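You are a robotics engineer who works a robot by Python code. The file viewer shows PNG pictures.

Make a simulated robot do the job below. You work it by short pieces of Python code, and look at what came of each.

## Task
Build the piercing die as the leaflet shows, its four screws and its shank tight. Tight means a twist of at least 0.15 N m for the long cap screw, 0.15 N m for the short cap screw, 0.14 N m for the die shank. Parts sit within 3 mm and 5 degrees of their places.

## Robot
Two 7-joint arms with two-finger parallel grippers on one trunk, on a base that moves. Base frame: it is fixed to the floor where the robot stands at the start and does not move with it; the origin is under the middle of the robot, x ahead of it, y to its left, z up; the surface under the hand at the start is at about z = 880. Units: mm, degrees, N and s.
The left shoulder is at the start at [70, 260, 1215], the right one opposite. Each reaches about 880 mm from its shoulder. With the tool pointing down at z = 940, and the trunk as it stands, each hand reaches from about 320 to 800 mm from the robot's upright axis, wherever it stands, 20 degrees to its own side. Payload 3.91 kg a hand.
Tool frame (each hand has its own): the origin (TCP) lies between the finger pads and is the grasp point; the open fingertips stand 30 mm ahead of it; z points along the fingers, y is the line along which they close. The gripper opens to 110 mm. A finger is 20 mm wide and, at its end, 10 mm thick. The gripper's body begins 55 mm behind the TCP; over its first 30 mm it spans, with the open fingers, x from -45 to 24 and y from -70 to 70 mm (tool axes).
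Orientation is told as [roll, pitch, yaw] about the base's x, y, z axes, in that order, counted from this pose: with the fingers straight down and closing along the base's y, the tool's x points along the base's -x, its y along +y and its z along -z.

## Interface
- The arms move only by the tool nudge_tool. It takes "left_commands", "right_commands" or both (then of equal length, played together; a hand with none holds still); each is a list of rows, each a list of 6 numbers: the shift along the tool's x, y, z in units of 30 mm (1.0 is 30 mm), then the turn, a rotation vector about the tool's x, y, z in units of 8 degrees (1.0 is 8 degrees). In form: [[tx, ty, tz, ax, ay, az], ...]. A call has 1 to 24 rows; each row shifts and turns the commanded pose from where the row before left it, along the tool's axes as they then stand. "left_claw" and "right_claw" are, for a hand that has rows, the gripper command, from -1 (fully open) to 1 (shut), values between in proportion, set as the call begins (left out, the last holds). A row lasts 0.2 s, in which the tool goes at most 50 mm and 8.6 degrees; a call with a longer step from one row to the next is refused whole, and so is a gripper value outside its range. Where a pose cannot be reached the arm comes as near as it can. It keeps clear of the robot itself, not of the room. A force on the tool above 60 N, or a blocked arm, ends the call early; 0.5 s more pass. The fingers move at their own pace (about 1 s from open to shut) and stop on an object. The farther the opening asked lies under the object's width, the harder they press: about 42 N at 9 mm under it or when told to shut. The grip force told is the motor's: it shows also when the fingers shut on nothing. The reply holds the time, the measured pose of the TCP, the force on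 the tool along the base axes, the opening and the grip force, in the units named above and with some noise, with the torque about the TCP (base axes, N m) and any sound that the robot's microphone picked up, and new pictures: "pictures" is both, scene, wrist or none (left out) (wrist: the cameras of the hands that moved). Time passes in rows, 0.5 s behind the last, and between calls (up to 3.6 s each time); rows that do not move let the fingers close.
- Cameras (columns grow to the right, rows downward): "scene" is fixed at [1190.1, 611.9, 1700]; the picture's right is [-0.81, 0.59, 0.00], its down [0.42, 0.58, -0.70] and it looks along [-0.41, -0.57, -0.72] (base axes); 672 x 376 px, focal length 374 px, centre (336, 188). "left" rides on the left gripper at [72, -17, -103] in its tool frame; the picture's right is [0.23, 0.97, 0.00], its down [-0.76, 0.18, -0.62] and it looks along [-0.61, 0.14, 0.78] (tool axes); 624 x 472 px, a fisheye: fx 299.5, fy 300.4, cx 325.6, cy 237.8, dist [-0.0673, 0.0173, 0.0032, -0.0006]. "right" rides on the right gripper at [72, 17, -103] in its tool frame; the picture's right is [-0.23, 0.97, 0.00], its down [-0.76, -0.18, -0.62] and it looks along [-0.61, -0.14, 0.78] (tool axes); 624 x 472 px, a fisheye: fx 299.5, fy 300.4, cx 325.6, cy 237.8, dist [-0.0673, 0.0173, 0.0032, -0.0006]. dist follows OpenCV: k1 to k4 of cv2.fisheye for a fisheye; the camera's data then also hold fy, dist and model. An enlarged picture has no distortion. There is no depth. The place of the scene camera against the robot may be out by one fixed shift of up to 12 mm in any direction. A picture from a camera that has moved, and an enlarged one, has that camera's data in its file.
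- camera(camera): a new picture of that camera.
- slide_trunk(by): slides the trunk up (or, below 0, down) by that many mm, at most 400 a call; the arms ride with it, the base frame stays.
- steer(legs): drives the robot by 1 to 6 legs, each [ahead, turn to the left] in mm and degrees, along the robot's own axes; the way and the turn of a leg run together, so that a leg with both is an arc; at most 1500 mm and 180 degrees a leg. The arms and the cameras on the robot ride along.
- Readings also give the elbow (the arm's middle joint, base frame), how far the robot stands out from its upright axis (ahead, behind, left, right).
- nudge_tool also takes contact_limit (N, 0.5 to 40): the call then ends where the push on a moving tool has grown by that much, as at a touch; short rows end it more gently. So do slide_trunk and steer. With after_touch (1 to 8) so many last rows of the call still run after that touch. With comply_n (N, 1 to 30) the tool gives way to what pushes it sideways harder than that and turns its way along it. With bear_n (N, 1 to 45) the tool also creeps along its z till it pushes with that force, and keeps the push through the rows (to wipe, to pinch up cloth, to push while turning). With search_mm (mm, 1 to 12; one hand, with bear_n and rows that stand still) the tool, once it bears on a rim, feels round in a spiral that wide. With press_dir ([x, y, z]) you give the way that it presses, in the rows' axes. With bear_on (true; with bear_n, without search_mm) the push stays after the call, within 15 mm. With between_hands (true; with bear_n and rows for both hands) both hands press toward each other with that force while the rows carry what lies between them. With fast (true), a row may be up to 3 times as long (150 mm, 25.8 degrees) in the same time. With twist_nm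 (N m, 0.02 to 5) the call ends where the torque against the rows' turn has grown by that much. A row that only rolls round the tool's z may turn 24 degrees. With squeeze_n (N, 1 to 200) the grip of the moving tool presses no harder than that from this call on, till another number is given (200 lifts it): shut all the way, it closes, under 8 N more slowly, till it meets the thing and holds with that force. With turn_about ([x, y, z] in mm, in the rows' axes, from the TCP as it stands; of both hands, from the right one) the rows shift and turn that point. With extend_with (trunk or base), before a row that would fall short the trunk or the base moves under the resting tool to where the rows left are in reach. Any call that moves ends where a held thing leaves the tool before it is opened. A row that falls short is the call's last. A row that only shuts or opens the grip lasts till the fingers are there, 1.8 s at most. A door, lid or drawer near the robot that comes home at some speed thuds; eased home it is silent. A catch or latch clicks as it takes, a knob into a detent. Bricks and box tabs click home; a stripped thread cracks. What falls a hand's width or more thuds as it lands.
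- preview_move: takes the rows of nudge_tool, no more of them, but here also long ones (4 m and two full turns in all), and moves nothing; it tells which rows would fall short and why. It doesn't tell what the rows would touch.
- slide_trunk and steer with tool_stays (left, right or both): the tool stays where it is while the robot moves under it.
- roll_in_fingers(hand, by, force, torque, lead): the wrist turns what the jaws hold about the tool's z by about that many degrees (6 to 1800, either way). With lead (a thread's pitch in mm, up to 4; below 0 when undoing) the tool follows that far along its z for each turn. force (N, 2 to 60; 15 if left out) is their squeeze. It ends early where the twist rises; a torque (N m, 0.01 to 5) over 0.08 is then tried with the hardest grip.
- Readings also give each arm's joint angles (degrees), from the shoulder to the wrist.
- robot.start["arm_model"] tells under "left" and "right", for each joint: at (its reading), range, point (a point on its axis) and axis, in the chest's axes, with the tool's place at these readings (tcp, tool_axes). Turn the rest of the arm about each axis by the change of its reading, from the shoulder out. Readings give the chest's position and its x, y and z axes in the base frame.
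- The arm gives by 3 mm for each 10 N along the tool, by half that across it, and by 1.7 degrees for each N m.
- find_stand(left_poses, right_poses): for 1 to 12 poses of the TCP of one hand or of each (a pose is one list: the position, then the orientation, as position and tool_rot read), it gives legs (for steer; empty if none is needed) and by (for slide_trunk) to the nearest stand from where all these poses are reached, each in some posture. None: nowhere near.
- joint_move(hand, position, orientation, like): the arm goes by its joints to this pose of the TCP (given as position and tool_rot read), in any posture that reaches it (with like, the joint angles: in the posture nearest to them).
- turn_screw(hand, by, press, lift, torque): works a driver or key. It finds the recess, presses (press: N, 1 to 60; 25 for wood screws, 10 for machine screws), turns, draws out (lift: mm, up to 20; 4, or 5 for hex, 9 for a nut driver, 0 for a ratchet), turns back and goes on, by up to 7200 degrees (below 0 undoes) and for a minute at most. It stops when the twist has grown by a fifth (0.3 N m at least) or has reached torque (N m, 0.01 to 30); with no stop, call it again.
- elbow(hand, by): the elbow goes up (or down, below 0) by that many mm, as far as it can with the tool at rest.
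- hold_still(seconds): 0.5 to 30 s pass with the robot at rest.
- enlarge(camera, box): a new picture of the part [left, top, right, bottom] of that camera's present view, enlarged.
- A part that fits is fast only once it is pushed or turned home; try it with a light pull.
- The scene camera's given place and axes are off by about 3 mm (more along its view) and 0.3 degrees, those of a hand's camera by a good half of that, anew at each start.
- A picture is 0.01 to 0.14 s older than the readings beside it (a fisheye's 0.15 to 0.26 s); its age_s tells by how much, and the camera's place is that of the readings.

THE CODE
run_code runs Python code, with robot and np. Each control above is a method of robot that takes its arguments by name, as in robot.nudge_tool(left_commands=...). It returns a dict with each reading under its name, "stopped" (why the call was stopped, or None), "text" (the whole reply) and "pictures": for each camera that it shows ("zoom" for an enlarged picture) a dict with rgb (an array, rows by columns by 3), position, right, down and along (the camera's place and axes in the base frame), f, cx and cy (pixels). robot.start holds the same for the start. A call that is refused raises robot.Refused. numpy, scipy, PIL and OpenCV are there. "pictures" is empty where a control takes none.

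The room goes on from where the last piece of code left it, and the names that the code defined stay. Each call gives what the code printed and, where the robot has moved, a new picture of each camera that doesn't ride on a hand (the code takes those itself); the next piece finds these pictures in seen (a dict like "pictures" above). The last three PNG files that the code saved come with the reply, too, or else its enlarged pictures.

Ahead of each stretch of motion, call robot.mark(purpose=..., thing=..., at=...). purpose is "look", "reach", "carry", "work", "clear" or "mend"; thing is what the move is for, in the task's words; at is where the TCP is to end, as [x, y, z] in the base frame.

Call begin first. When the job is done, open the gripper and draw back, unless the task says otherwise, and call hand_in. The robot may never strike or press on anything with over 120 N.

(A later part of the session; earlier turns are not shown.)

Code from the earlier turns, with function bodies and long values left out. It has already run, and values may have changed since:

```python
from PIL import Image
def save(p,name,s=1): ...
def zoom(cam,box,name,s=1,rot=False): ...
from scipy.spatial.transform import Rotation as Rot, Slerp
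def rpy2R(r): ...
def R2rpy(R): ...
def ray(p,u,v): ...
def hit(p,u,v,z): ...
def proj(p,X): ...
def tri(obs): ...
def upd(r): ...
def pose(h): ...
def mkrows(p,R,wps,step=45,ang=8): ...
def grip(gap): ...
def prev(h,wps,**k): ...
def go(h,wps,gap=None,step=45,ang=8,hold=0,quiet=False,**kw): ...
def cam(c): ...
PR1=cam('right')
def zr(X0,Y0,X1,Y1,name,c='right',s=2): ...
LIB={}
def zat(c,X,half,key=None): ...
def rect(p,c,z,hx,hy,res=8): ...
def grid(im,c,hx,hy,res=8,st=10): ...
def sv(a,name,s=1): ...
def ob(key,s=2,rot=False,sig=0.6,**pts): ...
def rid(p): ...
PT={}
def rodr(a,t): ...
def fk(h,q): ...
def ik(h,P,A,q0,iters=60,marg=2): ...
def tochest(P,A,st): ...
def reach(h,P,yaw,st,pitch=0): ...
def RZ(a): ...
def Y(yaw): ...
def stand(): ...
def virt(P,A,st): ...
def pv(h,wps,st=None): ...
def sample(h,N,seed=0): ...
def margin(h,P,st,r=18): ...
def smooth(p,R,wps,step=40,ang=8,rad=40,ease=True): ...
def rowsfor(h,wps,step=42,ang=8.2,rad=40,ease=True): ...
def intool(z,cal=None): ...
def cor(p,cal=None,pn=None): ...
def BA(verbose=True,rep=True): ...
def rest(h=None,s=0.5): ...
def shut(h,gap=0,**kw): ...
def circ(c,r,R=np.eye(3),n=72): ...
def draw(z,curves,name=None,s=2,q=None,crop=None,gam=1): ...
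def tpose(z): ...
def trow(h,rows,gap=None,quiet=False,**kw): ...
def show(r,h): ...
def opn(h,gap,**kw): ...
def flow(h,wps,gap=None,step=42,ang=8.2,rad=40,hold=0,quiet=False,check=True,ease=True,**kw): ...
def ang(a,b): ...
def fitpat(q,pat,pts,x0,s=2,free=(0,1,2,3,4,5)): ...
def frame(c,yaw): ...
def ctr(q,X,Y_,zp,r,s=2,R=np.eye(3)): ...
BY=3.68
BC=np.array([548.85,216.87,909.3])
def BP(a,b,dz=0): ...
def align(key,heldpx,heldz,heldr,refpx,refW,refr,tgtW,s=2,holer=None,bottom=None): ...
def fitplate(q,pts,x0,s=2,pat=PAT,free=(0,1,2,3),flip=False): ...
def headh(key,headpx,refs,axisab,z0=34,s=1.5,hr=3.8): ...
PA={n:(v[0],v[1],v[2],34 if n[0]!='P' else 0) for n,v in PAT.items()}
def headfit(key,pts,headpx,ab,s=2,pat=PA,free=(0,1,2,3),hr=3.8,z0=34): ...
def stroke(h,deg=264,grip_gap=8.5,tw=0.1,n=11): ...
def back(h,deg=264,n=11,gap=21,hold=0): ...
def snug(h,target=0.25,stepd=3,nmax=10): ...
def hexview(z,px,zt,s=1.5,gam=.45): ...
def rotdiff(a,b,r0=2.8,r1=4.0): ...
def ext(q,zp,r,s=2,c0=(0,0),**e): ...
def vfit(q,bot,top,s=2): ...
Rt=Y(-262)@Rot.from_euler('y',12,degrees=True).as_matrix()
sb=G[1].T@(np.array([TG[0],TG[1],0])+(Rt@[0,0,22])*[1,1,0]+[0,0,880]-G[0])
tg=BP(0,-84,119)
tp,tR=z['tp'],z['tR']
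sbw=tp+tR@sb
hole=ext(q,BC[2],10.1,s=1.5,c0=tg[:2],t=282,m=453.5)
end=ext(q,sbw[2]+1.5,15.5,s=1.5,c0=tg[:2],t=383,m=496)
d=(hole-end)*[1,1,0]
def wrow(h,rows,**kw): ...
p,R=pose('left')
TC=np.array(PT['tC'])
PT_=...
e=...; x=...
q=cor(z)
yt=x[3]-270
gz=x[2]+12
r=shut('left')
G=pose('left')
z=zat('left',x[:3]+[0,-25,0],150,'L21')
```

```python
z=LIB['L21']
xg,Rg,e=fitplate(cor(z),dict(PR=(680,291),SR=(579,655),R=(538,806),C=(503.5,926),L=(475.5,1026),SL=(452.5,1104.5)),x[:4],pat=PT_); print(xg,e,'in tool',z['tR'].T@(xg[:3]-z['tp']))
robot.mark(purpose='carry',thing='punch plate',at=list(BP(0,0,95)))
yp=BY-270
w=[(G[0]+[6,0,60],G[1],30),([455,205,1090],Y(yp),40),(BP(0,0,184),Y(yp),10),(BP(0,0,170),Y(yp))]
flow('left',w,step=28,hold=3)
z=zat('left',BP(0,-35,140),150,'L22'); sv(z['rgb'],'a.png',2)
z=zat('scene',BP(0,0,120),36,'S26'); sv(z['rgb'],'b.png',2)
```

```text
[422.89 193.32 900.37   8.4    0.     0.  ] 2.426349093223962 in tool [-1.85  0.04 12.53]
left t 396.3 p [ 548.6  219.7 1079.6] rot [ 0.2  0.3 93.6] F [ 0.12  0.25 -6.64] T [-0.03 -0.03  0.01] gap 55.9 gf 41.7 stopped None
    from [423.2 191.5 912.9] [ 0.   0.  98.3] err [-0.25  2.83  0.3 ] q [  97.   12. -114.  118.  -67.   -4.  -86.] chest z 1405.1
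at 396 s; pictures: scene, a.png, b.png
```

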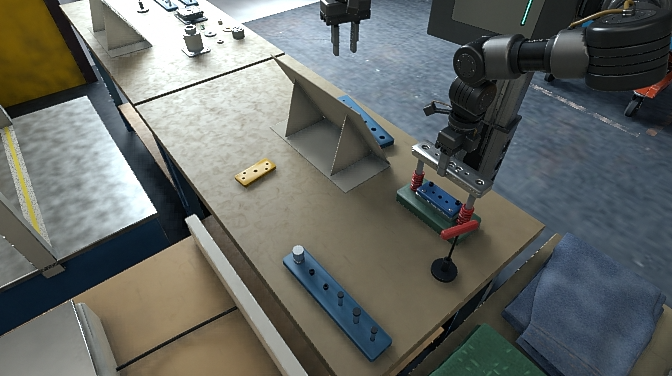

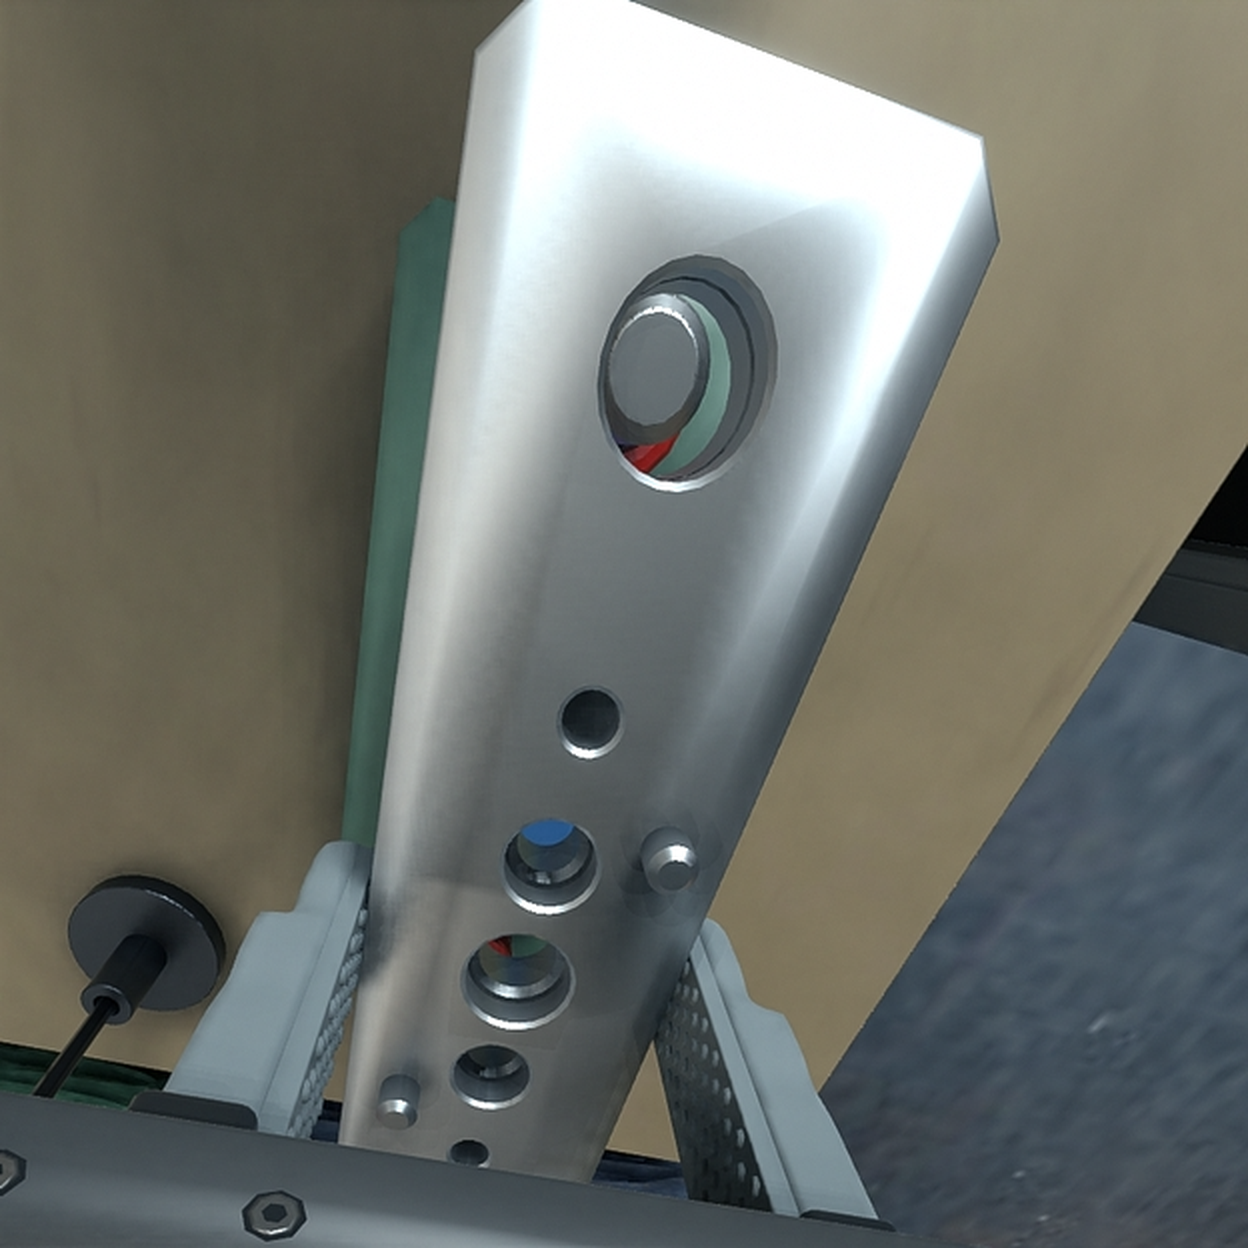

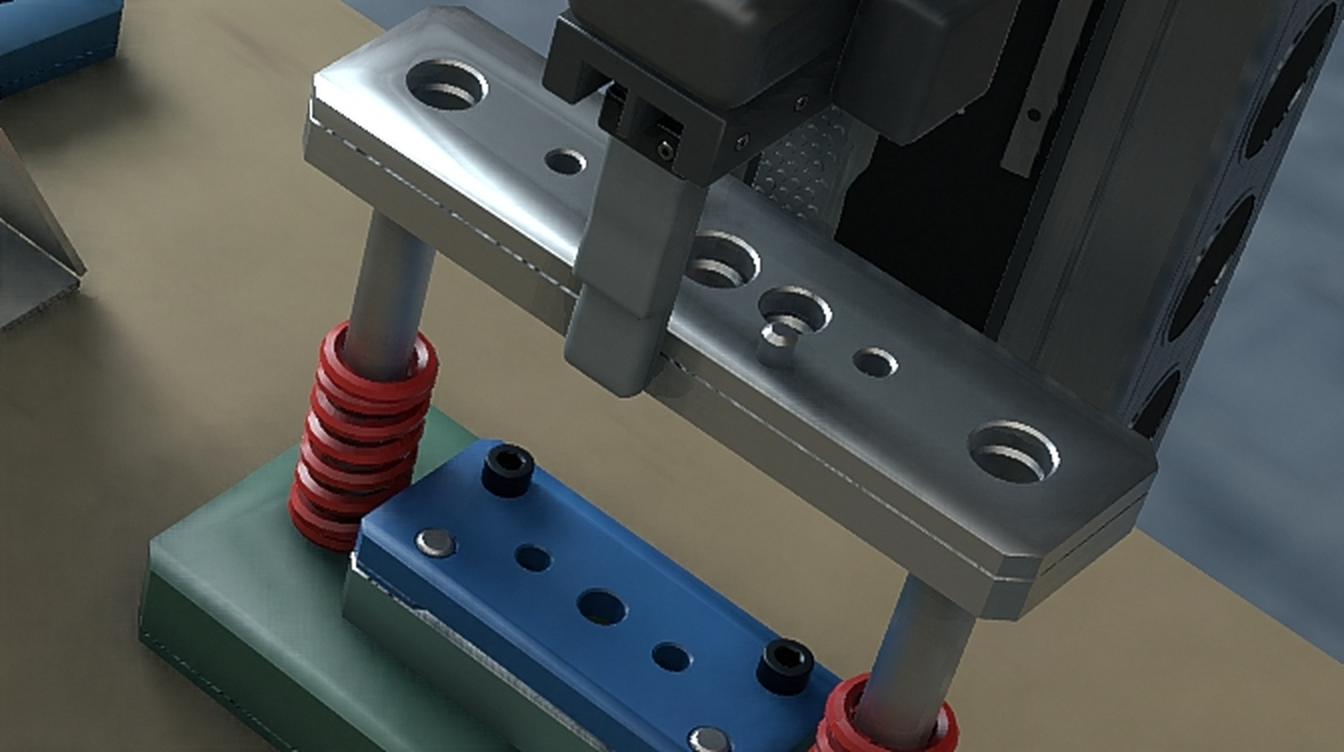

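```python
z=LIB['L22']; q=cor(z); tp,tR=z['tp'],z['tR']
pts=dict(PR=(688,374),SR=(590,722),R=(551,866),C=(518.5,982),L=(490.5,1077),SL=(468.5,1154),pR=(672,874),pL=(397,1117))
PT_.update(pR=(-16.7,-29.5,2.3,8.3),pL=(16.7,29.5,2.3,8.3))
p2={k:v for k,v in pts.items() if k[0]!='p'}
for free in((0,1,2,3),(0,1,2,3,4)):
    xp,Rp,e=fitplate(q,p2,[548,221,1067,BY],pat=PT_,free=free); print(xp,e,'in tool',tR.T@(xp[:3]-tp))
post=ctr(q,654,367,1028.3,6.6); print('post R seen',post,'pred',BP(0,-84,119),'hole R bottom',xp[:3]+Rp@[0,-84,-22],'hole L bottom',xp[:3]+Rp@[0,84,-22])
qs=cor(LIB['S26']); 
xs,Rs,e=fitplate(qs,dict(PR=(447,84),SR=(566,161),L=(795,312),SL=(876,362),PL=(1014,452)),xp[:4],pat=PT_,free=(0,1,3)); print('scene plate',xs,e)
xs2,Rs2,e=fitplate(qs,dict(DR=(436,542),R=(533,557),C=(602,606),L=(672,657)),[*BC,BY],pat=PA,free=(0,1,3)); print('scene base',xs2,e)
```

```text
[ 548.55  221.43 1067.05    3.54    0.      0.  ] 1.7334384562338983 in tool [-1.79 -0.1  12.54]
[ 548.55  221.44 1067.08    3.58   -0.32    0.  ] 1.0247475316566579 in tool [-1.81 -0.11 12.51]
post R seen [ 553.17  134.23 1028.3 ] pred [ 554.24  133.04 1028.3 ] hole R bottom [ 553.8   137.48 1045.54] hole L bottom [ 543.31  305.15 1044.61]
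scene plate [ 548.51  220.29 1067.08    3.55    0.      0.  ] 1.7756230016606764
scene base [549.04 217.44 909.3    3.47   0.     0.  ] 0.6845064324236318
at 396 s; pictures: none, as the robot has not moved
```

```python
robot.mark(purpose='work',thing='punch plate',at=[548.3,216.6,1005])
R=pose('left')[1]; d=R.T@np.array([-0.3,-3.1,0]); a=R.T@np.array([0.3,-0.1,0])
rows=[[d[0]/2,d[1]/2,4,a[0]/2,a[1]/2,0]]*2+[[0,0,4.5]]*17
r=trow('left',rows,contact_limit=12)
z=zat('scene',BP(0,0,80),36,'S27'); draw(z,[circ(BP(0,84,84),10.3),circ(BP(0,-84,84),10.3)],'b.png',s=2)
```

```text
left t 400.5 p [ 549.8  214.7 1008.4] rot [ 0.   0.1 93.6] F [ 0.8 -0.1 -5.3] T [-0.12  0.05  0.01] gap 55.9 gf 42.2 stopped stopped in row 19 (left hand): the force on the tool changed by as much as was asked; the commanded pose now lies on the row's line, as far along as the tool got
    stopped in row 19 (left hand): the force on the tool changed by as much as was asked; the commanded pose now lies on the row's line, as far along as the tool got
at 401 s; pictures: scene, b.png
```

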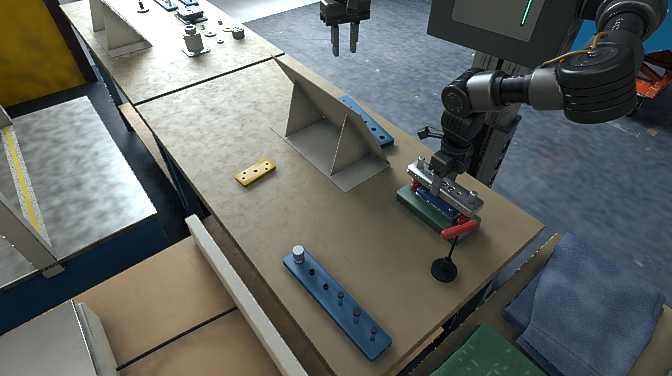

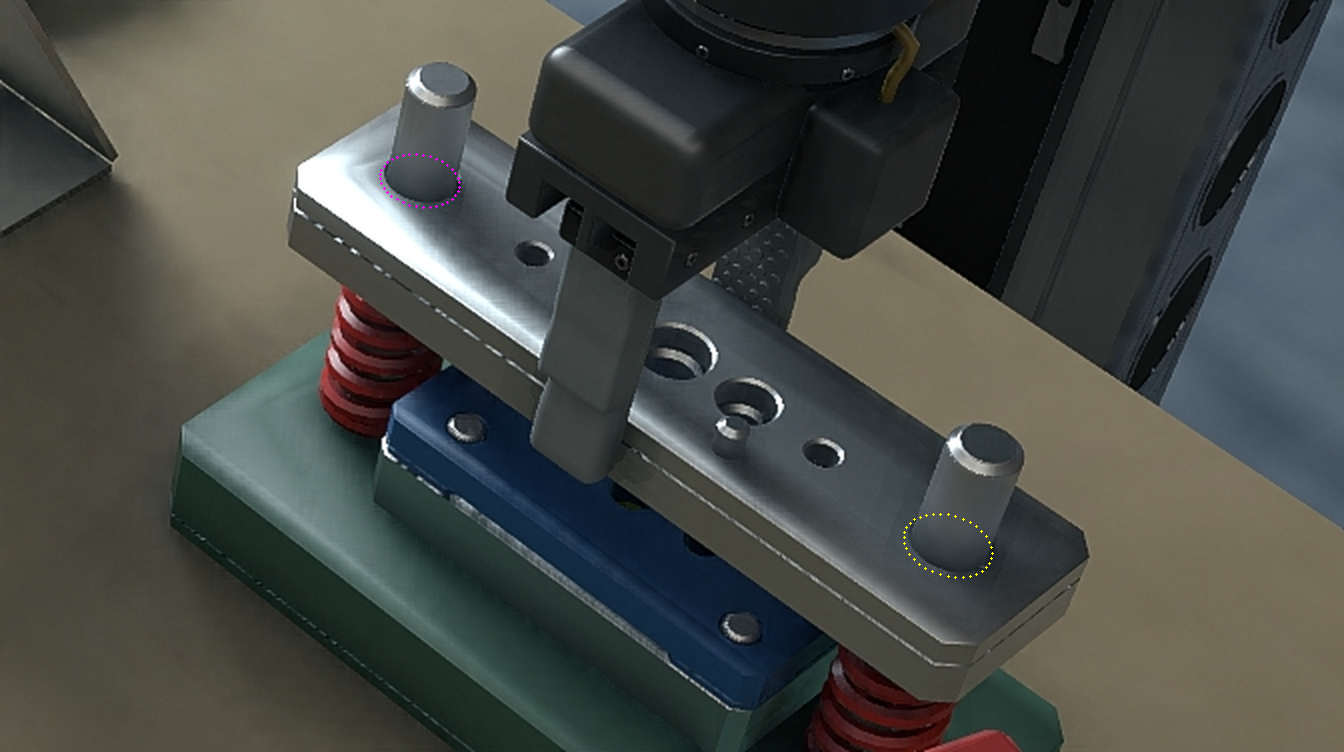

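```python
robot.mark(purpose='clear',thing='punch plate',at=[550,215,1075])
r=opn('left',70); rest()
z=zat('scene',BP(0,0,80),36,'S28'); 
qs=cor(z); draw(z,[circ(BP(0,84,86),10.3),circ(BP(0,-84,86),10.3)],'b.png',s=1.5)
k=cor(LIB['Srack2'])
def vfit(q,bot,top,zb,s=2):
    B=hit(q,bot[0]/s,bot[1]/s,zb); hs=np.arange(zb,1000,.25); e=[np.linalg.norm(proj(q,[B[0],B[1],h])[0]*s-top) for h in hs]; return np.array([B[0],B[1],hs[np.argmin(e)]]),min(e)
RK={}
for n,(b,t) in dict(p1=((731,447),(733,368)),p2=((847,573),(854,495)),p3=((972,708),(984,633)),ss1=((519,222),(517,195)),ss2=((622,331),(621,305)),sh=((422,113),(413,38))).items():
    RK[n],e=vfit(k,b,t,896.5); print(n,RK[n],e)
z=zoom('scene',[150,190,330,376],'a.png',1.5)
Image.fromarray(PR1['rgb']).resize((1248,944),Image.LANCZOS).rotate(180).crop((0,420,700,820)).save('c.png')
```

```text
p1 [942.31 291.65 945.  ] 0.37475567657321335
p2 [938.2  343.52 946.  ] 0.19427160134771992
p3 [933.92 395.6  946.25] 1.1187207503642098
ss1 [951.64 188.93 912.75] 0.28243678654879556
ss2 [946.9  240.33 912.5 ] 0.09546033473589573
sh [955.06 135.43 939.75] 0.3125802341057363
at 402 s; pictures: scene, b.png, a.png, c.png
```

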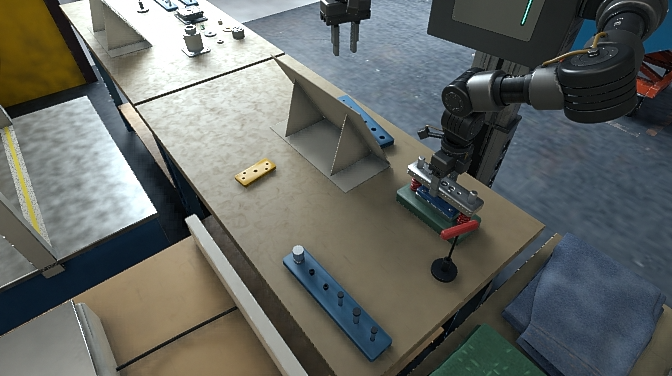

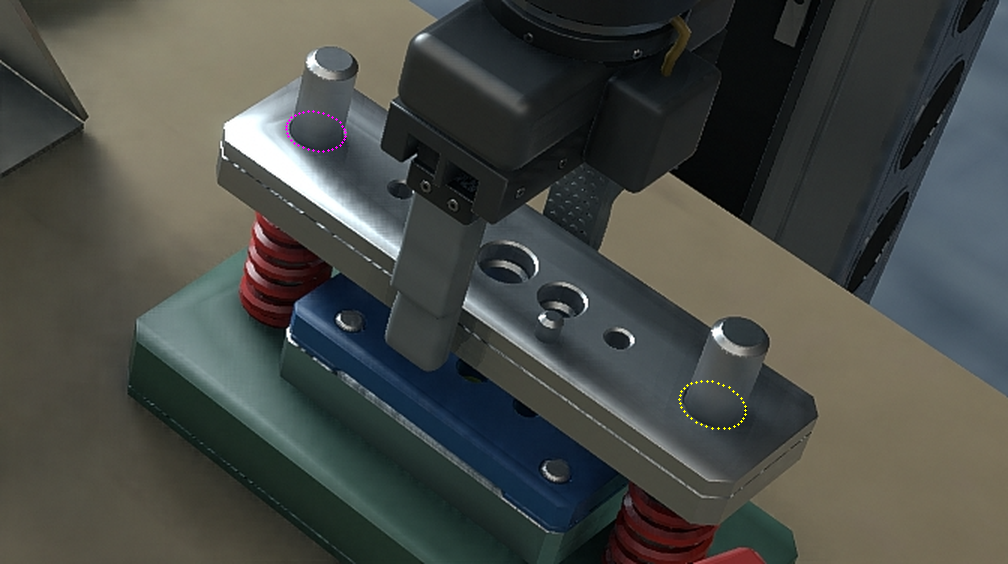

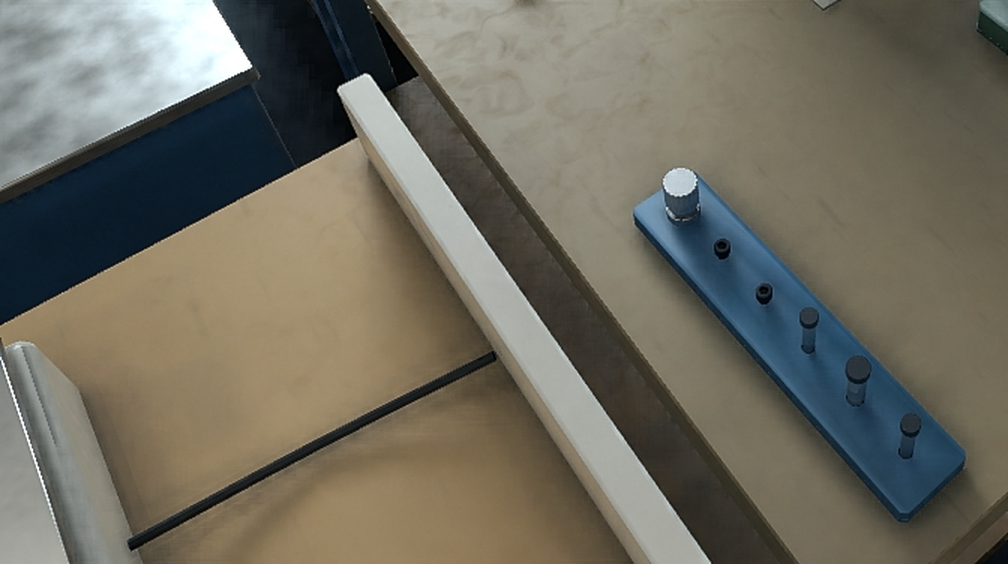

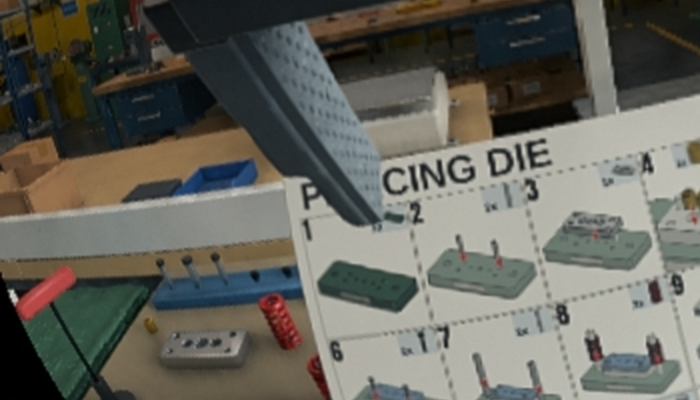

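```python
ypn=BY-180
PZ=86.0
robot.mark(purpose='reach',thing='large punch',at=[*RK['p2'][:2],970])
p,R=pose('left')
MID=np.array([740,250,1100.])
flow('left',[(p+[0,0,70],Y(-255),35),(MID,Y(ypn))],gap=34,ang=8.4)
r=upd(robot.steer(legs=[[0,-48]],tool_stays='left')); show(r,'left'); print(r['robot x, y, heading'],r['left_joint angles'],r['left_elbow'])
T2=RK['p2']
flow('left',[(T2+[-15,-5,110],Y(ypn),50),(T2+[0,0,52],Y(ypn))],hold=2)
z=zat('left',T2-[0,0,12],85,'L23'); draw(z,[circ(RK['p2'],9),circ(RK['p1'],7),circ(RK['p3'],7)],'a.png',s=1.5,gam=.7)
```

```text
left t 404.7 p [ 738.4  251.9 1100.2] rot [  -0.2   -0.2 -176.4] F [-0.1 -0.2 -0.7] T [ 0.01 -0.01  0.02] gap 34.1 gf 0.0 stopped None
    from [ 549.3  214.6 1008.3] [-0.1  0.1 93.6] err [-1.6  1.9  0.2] q [  95.    4. -113.   66.  -72.   14.  -36.] chest z 1406.7
left t 412.2 p [ 741.8  250.  1099.8] rot [   0.1   -0.1 -176.7] F [0.4 0.7 1.5] T [ 0.   -0.02  0.01] gap 34.1 gf 0.0 stopped None
[171.4, 30.4, -35.5] [101.1, 83.3, -111.5, 121.5, -80.3, -4.2, -13.9] [652.4, 460.6, 1409.4]
left t 414.5 p [938.9 342.1 999.7] rot [   0.    -0.1 -176.3] F [ 0.05 -0.06 -0.34] T [-0.01 -0.01  0.02] gap 34.1 gf 0.0 stopped None
    from [ 741.8  250.  1099.8] [   0.1   -0.1 -176.7] err [ 0.7  -1.42  1.7 ] q [  82.   64. -117.   51.  -60.   18.  -58.] chest z 1407.5
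at 415 s; pictures: scene, a.png
```

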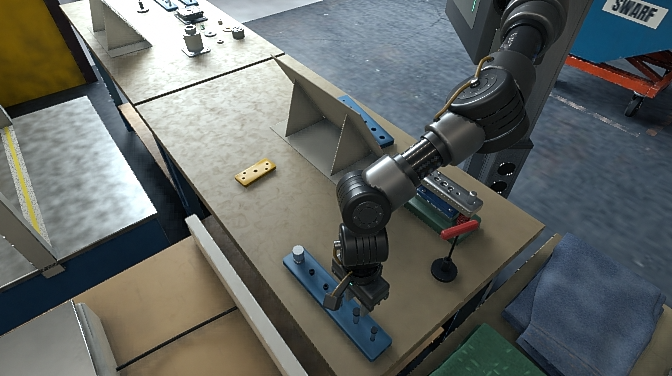

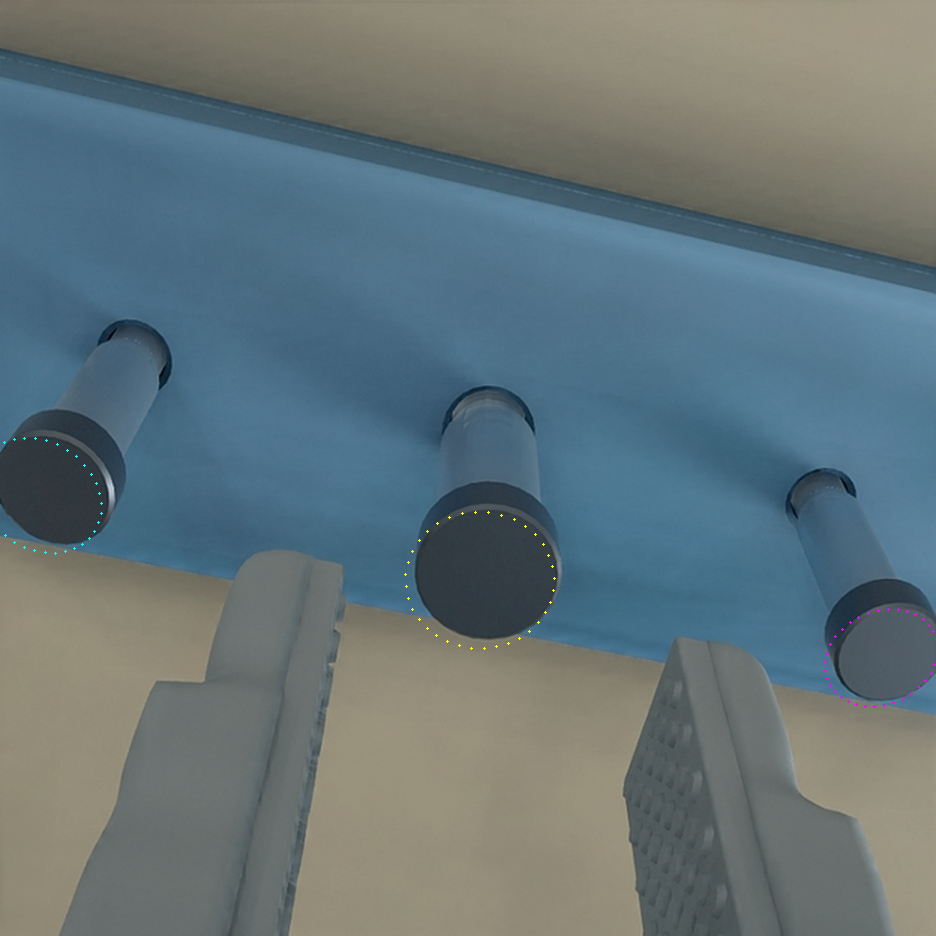

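```python
z=LIB['L23']; q=cor(z); k=cor(LIB['Srack2'])
for n,a,b in(('p2',(488,573),(854,495)),('p1',(887,651),(733,368)),('p3',(57,488),(984,633))): print(n,tri([(q,a[0]/1.5,a[1]/1.5),(k,b[0]/2,b[1]/2)]))
for zt in (944,946,948):
    print(zt,[ctr(q,*a,zt,r_,1.5) for a,r_ in(((488,573),8.5),((887,651),6.5),((57,488),6.5))], 'hole',ctr(q,489,428,zt-49.5,7,1.5))
```

```text
p2 (array([936.95, 342.01, 941.11]), [0.48, 0.48])
p1 (array([938.6 , 286.59, 933.81]), [0.31, 0.31])
p3 (array([933.3 , 394.47, 942.55]), [0.45, 0.45])
944 [array([938.5 , 342.59, 944.  ]), array([942.97, 290.99, 944.  ]), array([934.34, 394.25, 944.  ])] hole [938.27 342.34 894.5 ]
946 [array([939.43, 342.87, 946.  ]), array([943.84, 291.93, 946.  ]), array([935.32, 393.87, 946.  ])] hole [938.97 342.56 896.5 ]
948 [array([940.35, 343.15, 948.  ]), array([944.71, 292.86, 948.  ]), array([936.3, 393.5, 948. ])] hole [939.68 342.77 898.5 ]
at 415 s; pictures: none, as the robot has not moved
```

```python
HP={n:ctr(q,*a,943.8,r_,1.5) for n,a,r_ in(('p2',(488,573),8.5),('p1',(887,651),6.5),('p3',(57,488),6.5))}
T2=HP['p2']
flow('left',[(T2+[0,0,38],Y(ypn)),(T2+[0,0,23.3],Y(ypn))],step=9,hold=1)
r=shut('left'); rest(); G=pose('left')
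z=zat('left',T2-[0,0,12],60,'L24'); draw(z,[circ([0,0,23.3],8.7)],'a.png',s=1.5,q=intool(z),gam=.7)
z=zat('scene',T2,31,'S29'); tp,tR=pose('left'); draw(z,[circ(RK['p2'],9),np.array([tp+tR@[a,b,30] for a,b in((10,-9.5),(-10,-9.5))]),np.array([tp+tR@[a,b,30] for a,b in((10,9.5),(-10,9.5))])],'b.png',s=4,crop=(900,450,1800,1300))
```

```text
left t 415.8 p [937.6 343.5 966.5] rot [   0.    -0.2 -176.3] F [0.  0.  0.4] T [0.01 0.03 0.  ] gap 34.1 gf 0.1 stopped None
    from [938.9 342.1 999.7] [   0.    -0.1 -176.3] err [-0.81  0.94 -0.6 ] q [  76.   61. -117.   46.  -55.   20.  -57.] chest z 1407.6
left t 417.3 p [937.6 343.2 966.3] rot [   0.     0.2 -176.4] F [0.2  0.13 0.13] T [ 0.11 -0.08  0.02] gap 16.6 gf 41.6 stopped None
at 418 s; pictures: scene, a.png, b.png
```

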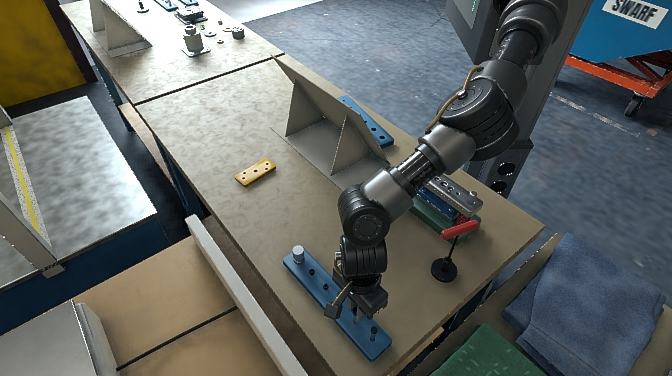

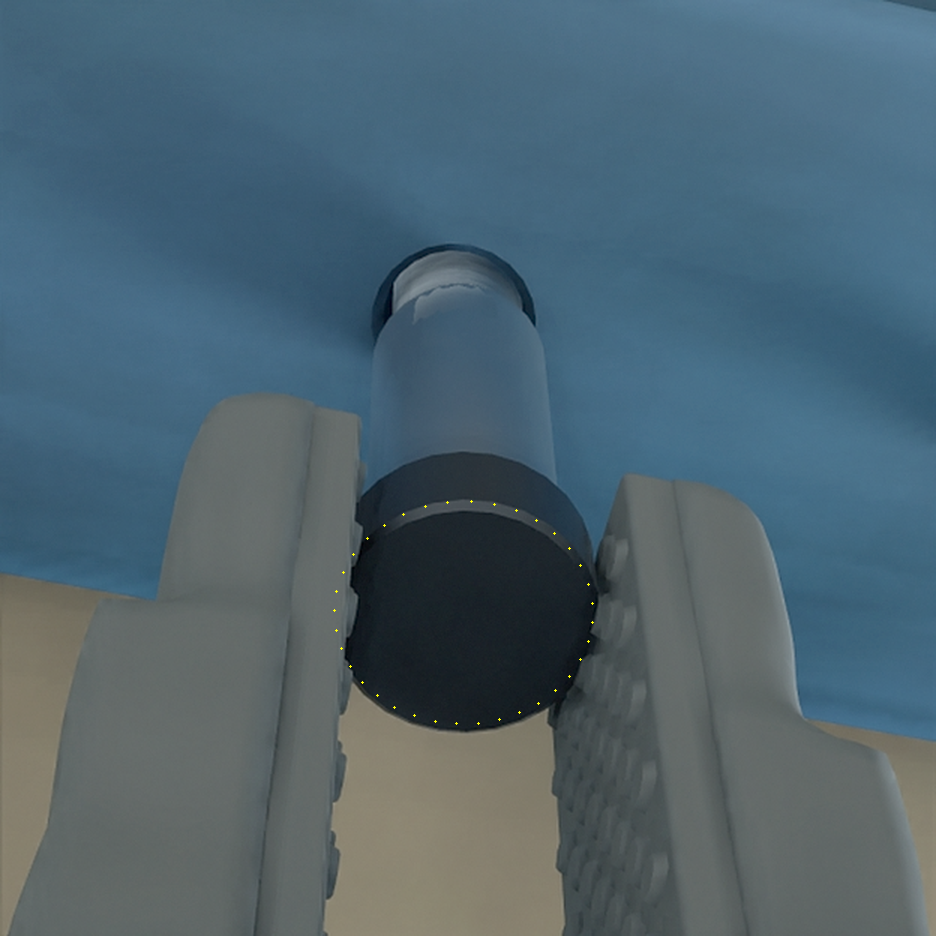

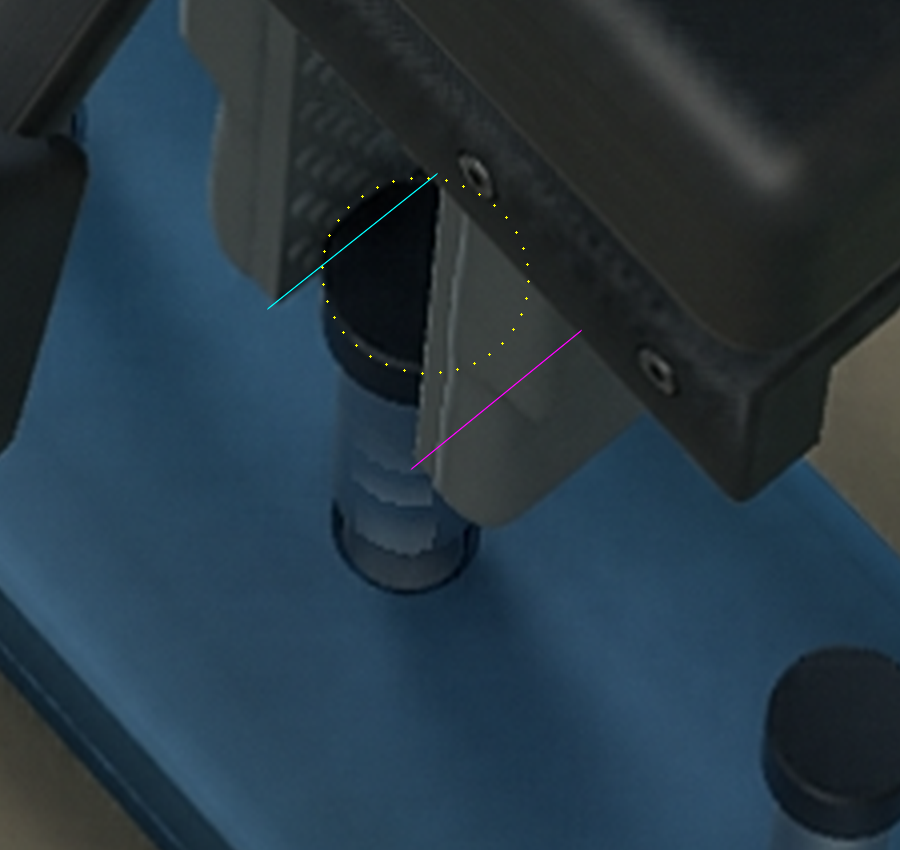

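```python
def bring(tg,hover,turn=40,yaw=None):
    yaw=ypn if yaw is None else yaw
    G=pose('left')
    flow('left',[(G[0]+[0,0,70],G[1],40),(MID,Y(yaw))],step=38,quiet=True)
    r=upd(robot.steer(legs=[[0,turn]],tool_stays='left')); print(r['robot x, y, heading'],r['stopped'])
    flow('left',[(tg+[0,0,hover+16],Y(yaw),12),(tg+[0,0,hover],Y(yaw))],hold=2,step=36)
tg=BP(0,0,PZ)
robot.mark(purpose='carry',thing='large punch',at=list(tg+[0,0,32]))
bring(tg,94,40.5)
z=zat('left',tg+[0,0,10],75,'L25'); sv((255*(z['rgb']/255.)**.85).astype(np.uint8),'a.png',2)
z=zat('scene',tg+[0,0,15],31,'S30'); tp,tR=pose('left'); draw(z,[circ(tg,10),circ(tp+tR@[0,0,83],5.5,tR)],'b.png',s=4,crop=(1050,450,1650,1000))
```

```text
[168.2, 32.2, 5.5] None
left t 428.8 p [ 547.4  216.6 1089.5] rot [  -0.2    0.  -176.1] F [-0.04  0.   -0.84] T [-0.03 -0.04  0.  ] gap 16.6 gf 42.2 stopped None
    from [ 737.8  253.3 1098.8] [  -0.2    0.  -176.1] err [-1.45 -0.27  0.2 ] q [  96.   20. -112.  126.  -70.   -7.   12.] chest z 1413.0
at 429 s; pictures: scene, a.png, b.png
```

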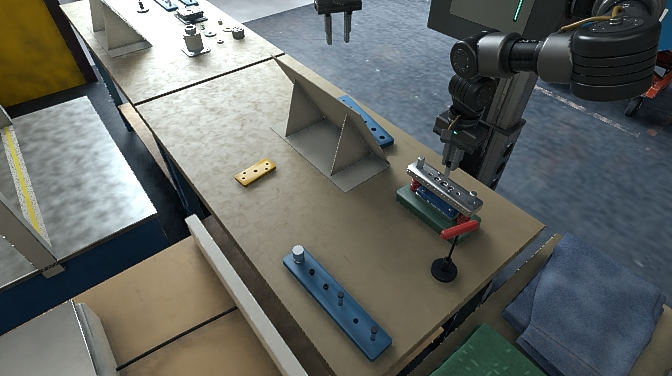

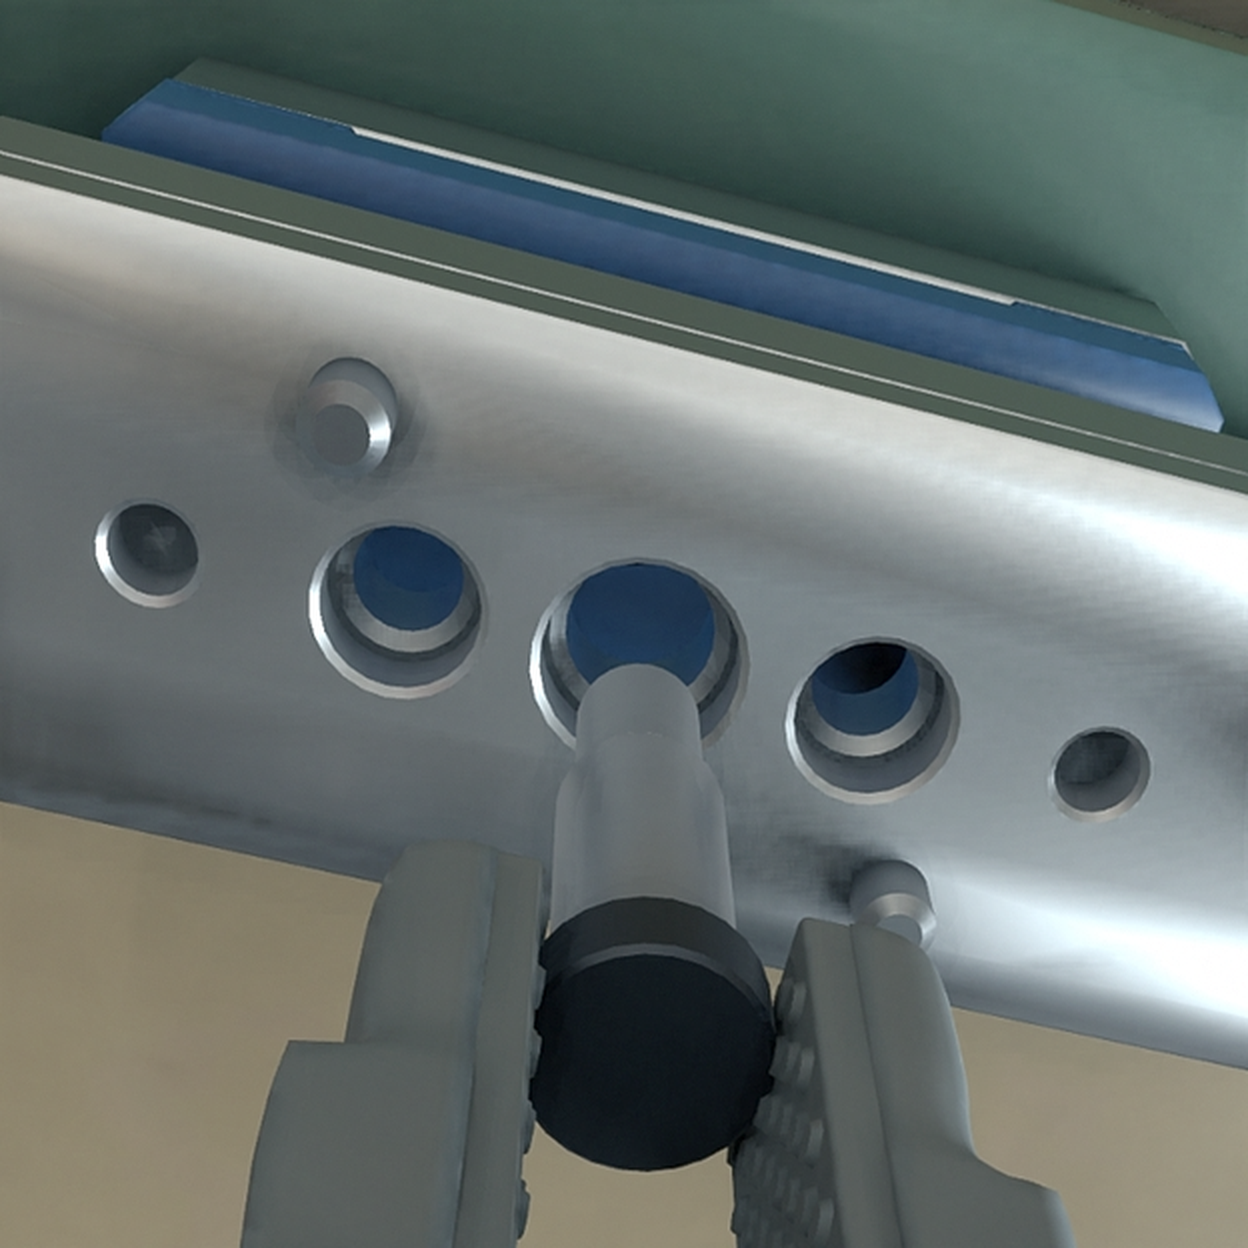

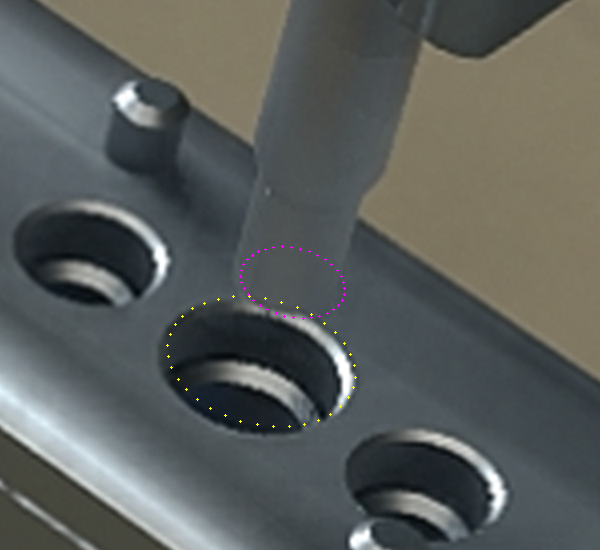

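```python
PT_.update(R=(0,-23,8.2),L=(0,23,8.2),C=(0,0,10.2))
z=LIB['L25']; q=cor(z); qi=intool(z); tp,tR=z['tp'],z['tR']
xp,Rp,e=fitplate(q,dict(SL=(148,553),L=(398.5,610),R=(872.5,720),SR=(1100,775)),[*tg,BY],pat=PT_); print(xp,e)
hole=tR.T@(xp[:3]-tp); head=ctr(qi,655,1061,23,8.3); 
for L in(82,84,86): print(ext(qi,L,5.4,t=663,m=638.5))
tip=ext(qi,84,5.4,t=663,m=638.5); print('hole',hole,'head',head)
d=hole-(tip+head)/2; print(d)
robot.mark(purpose='work',thing='large punch',at=list(tg+[0,0,32]))
n=15; dz=(hole[2]-32.3)/n
r=trow('left',[[d[0]/2,d[1]/2,dz]]*2+[[0,0,dz]]*(n-2),contact_limit=6)
```

```text
[547.98 217.32 997.34   3.63   0.     0.  ] 0.7506499544484768
[-0.33 -0.24 82.  ]
[-1.09 -0.06 84.  ]
[-1.84  0.12 86.  ]
hole [ 0.63 -0.36 92.16] head [-0.2   0.79 23.  ]
[ 1.28 -0.73 38.66]
left t 432.2 p [ 550.1  217.  1030.4] rot [   0.     0.  -176.2] F [-2.3 -1.8  0.7] T [-0.09  0.11  0.02] gap 16.6 gf 41.8 stopped None
at 432 s; pictures: scene
```

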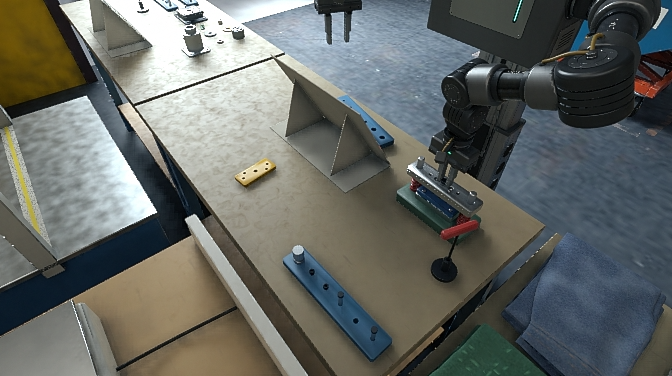

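```python
robot.mark(purpose='clear',thing='large punch',at=[550,217,1080])
r=trow('left',[[0,0,0]]*3,gap=29)
z=zat('left',tg,75,'L26'); sv((255*(z['rgb']/255.)**.85).astype(np.uint8),'a.png',1.5)
z=zat('scene',BP(0,0,65),31,'S31'); draw(z,[],'b.png',s=3,crop=(550,200,1500,950),gam=.7)
```

```text
left t 434.0 p [ 550.9  217.6 1029.6] rot [   0.    -0.1 -176.2] F [-0.41 -0.62  0.1 ] T [0.01 0.03 0.01] gap 28.9 gf 0.1 stopped None
at 434 s; pictures: scene, a.png, b.png
```

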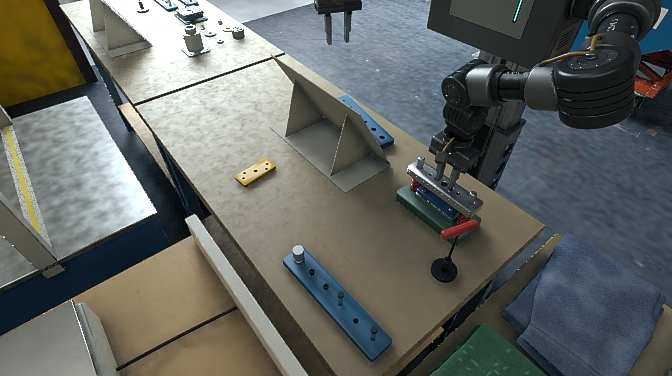

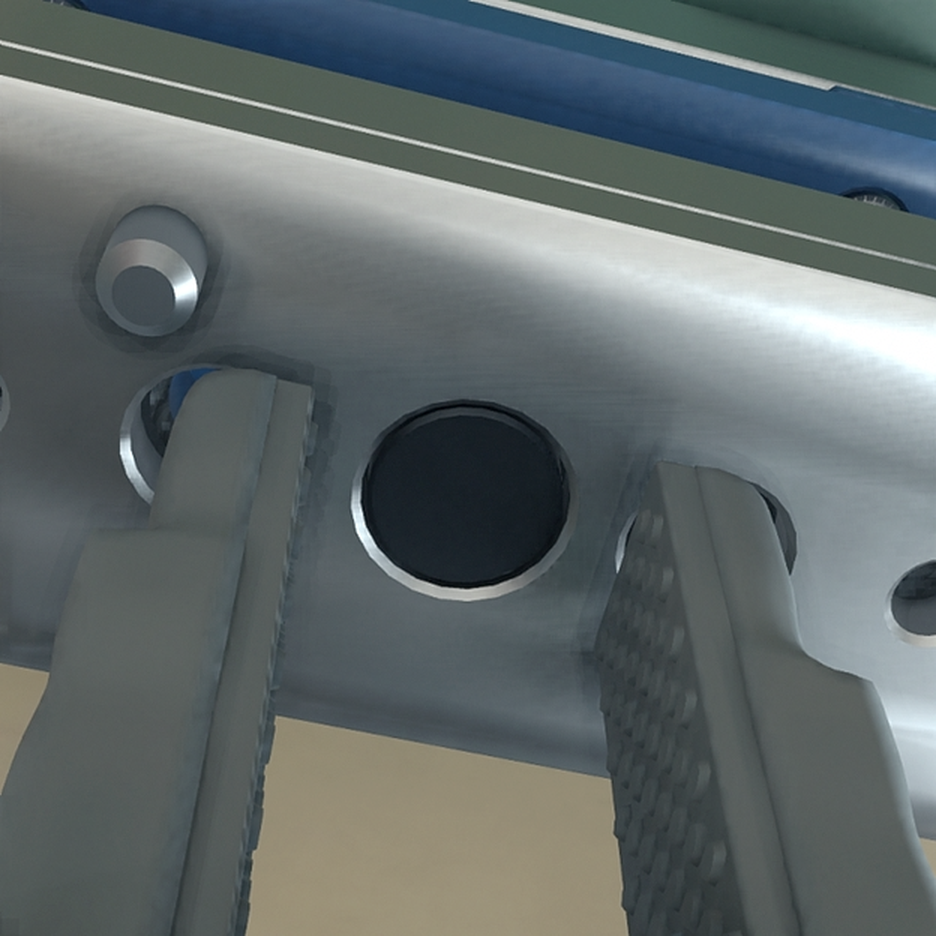

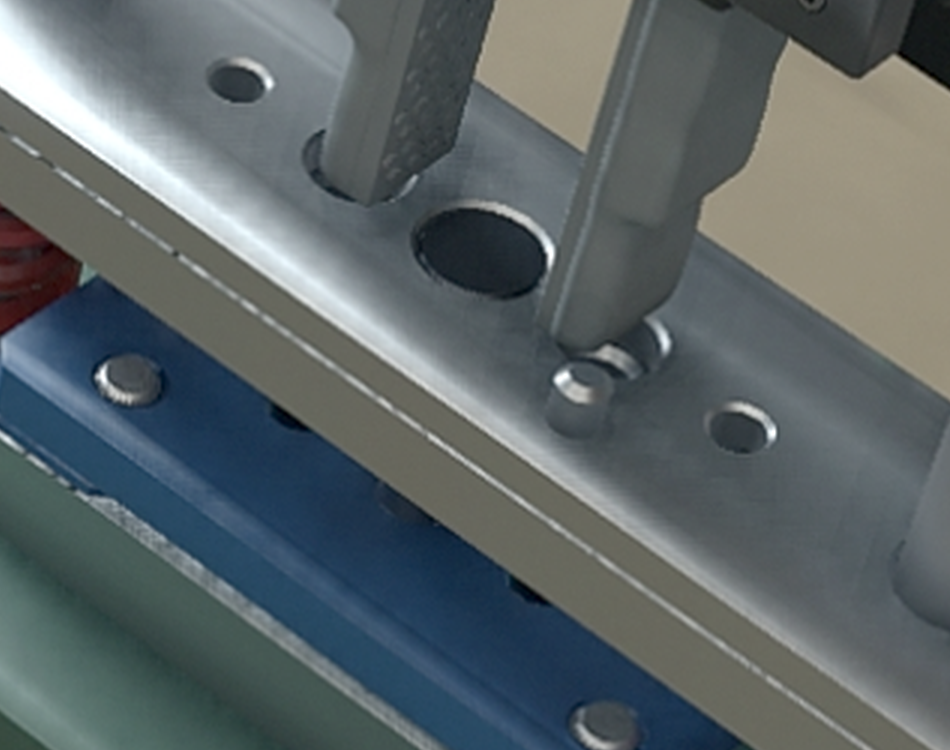

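```python
def fetch(T_,hover,turn=-40.5,gap=30,yaw=None,lift=45):
    yaw=ypn if yaw is None else yaw
    p,R=pose('left')
    flow('left',[(p+[0,0,lift],R,25),(MID,Y(yaw))],gap=gap,quiet=True)
    r=upd(robot.steer(legs=[[0,turn]],tool_stays='left')); print(r['robot x, y, heading'],r['stopped'])
    flow('left',[(T_+[-15,-5,hover+58],Y(yaw),50),(T_+[0,0,hover],Y(yaw))],hold=2)
T1=HP['p1']
robot.mark(purpose='reach',thing='small punch',at=list(T1+[0,0,23.5]))
fetch(T1,48)
z=zat('left',T1-[0,0,12],85,'L27'); draw(z,[circ(T1,6.7),circ(RK['ss2']-[0,0,2],6.5)],'a.png',s=1.5,gam=.7)
```

```text
[169.1, 29.2, -34.9] None
left t 444.8 p [945.1 289.6 993.2] rot [   0.1    0.1 -176.3] F [ 0.06  0.01 -0.17] T [ 0.02 -0.01  0.02] gap 30.4 gf 0.2 stopped None
    from [ 738.1  247.8 1100.3] [   0.3    0.2 -176.9] err [ 2.22 -1.3   1.4 ] q [  84.   58. -123.   53.  -56.   19.  -50.] chest z 1409.0
at 445 s; pictures: scene, a.png
```

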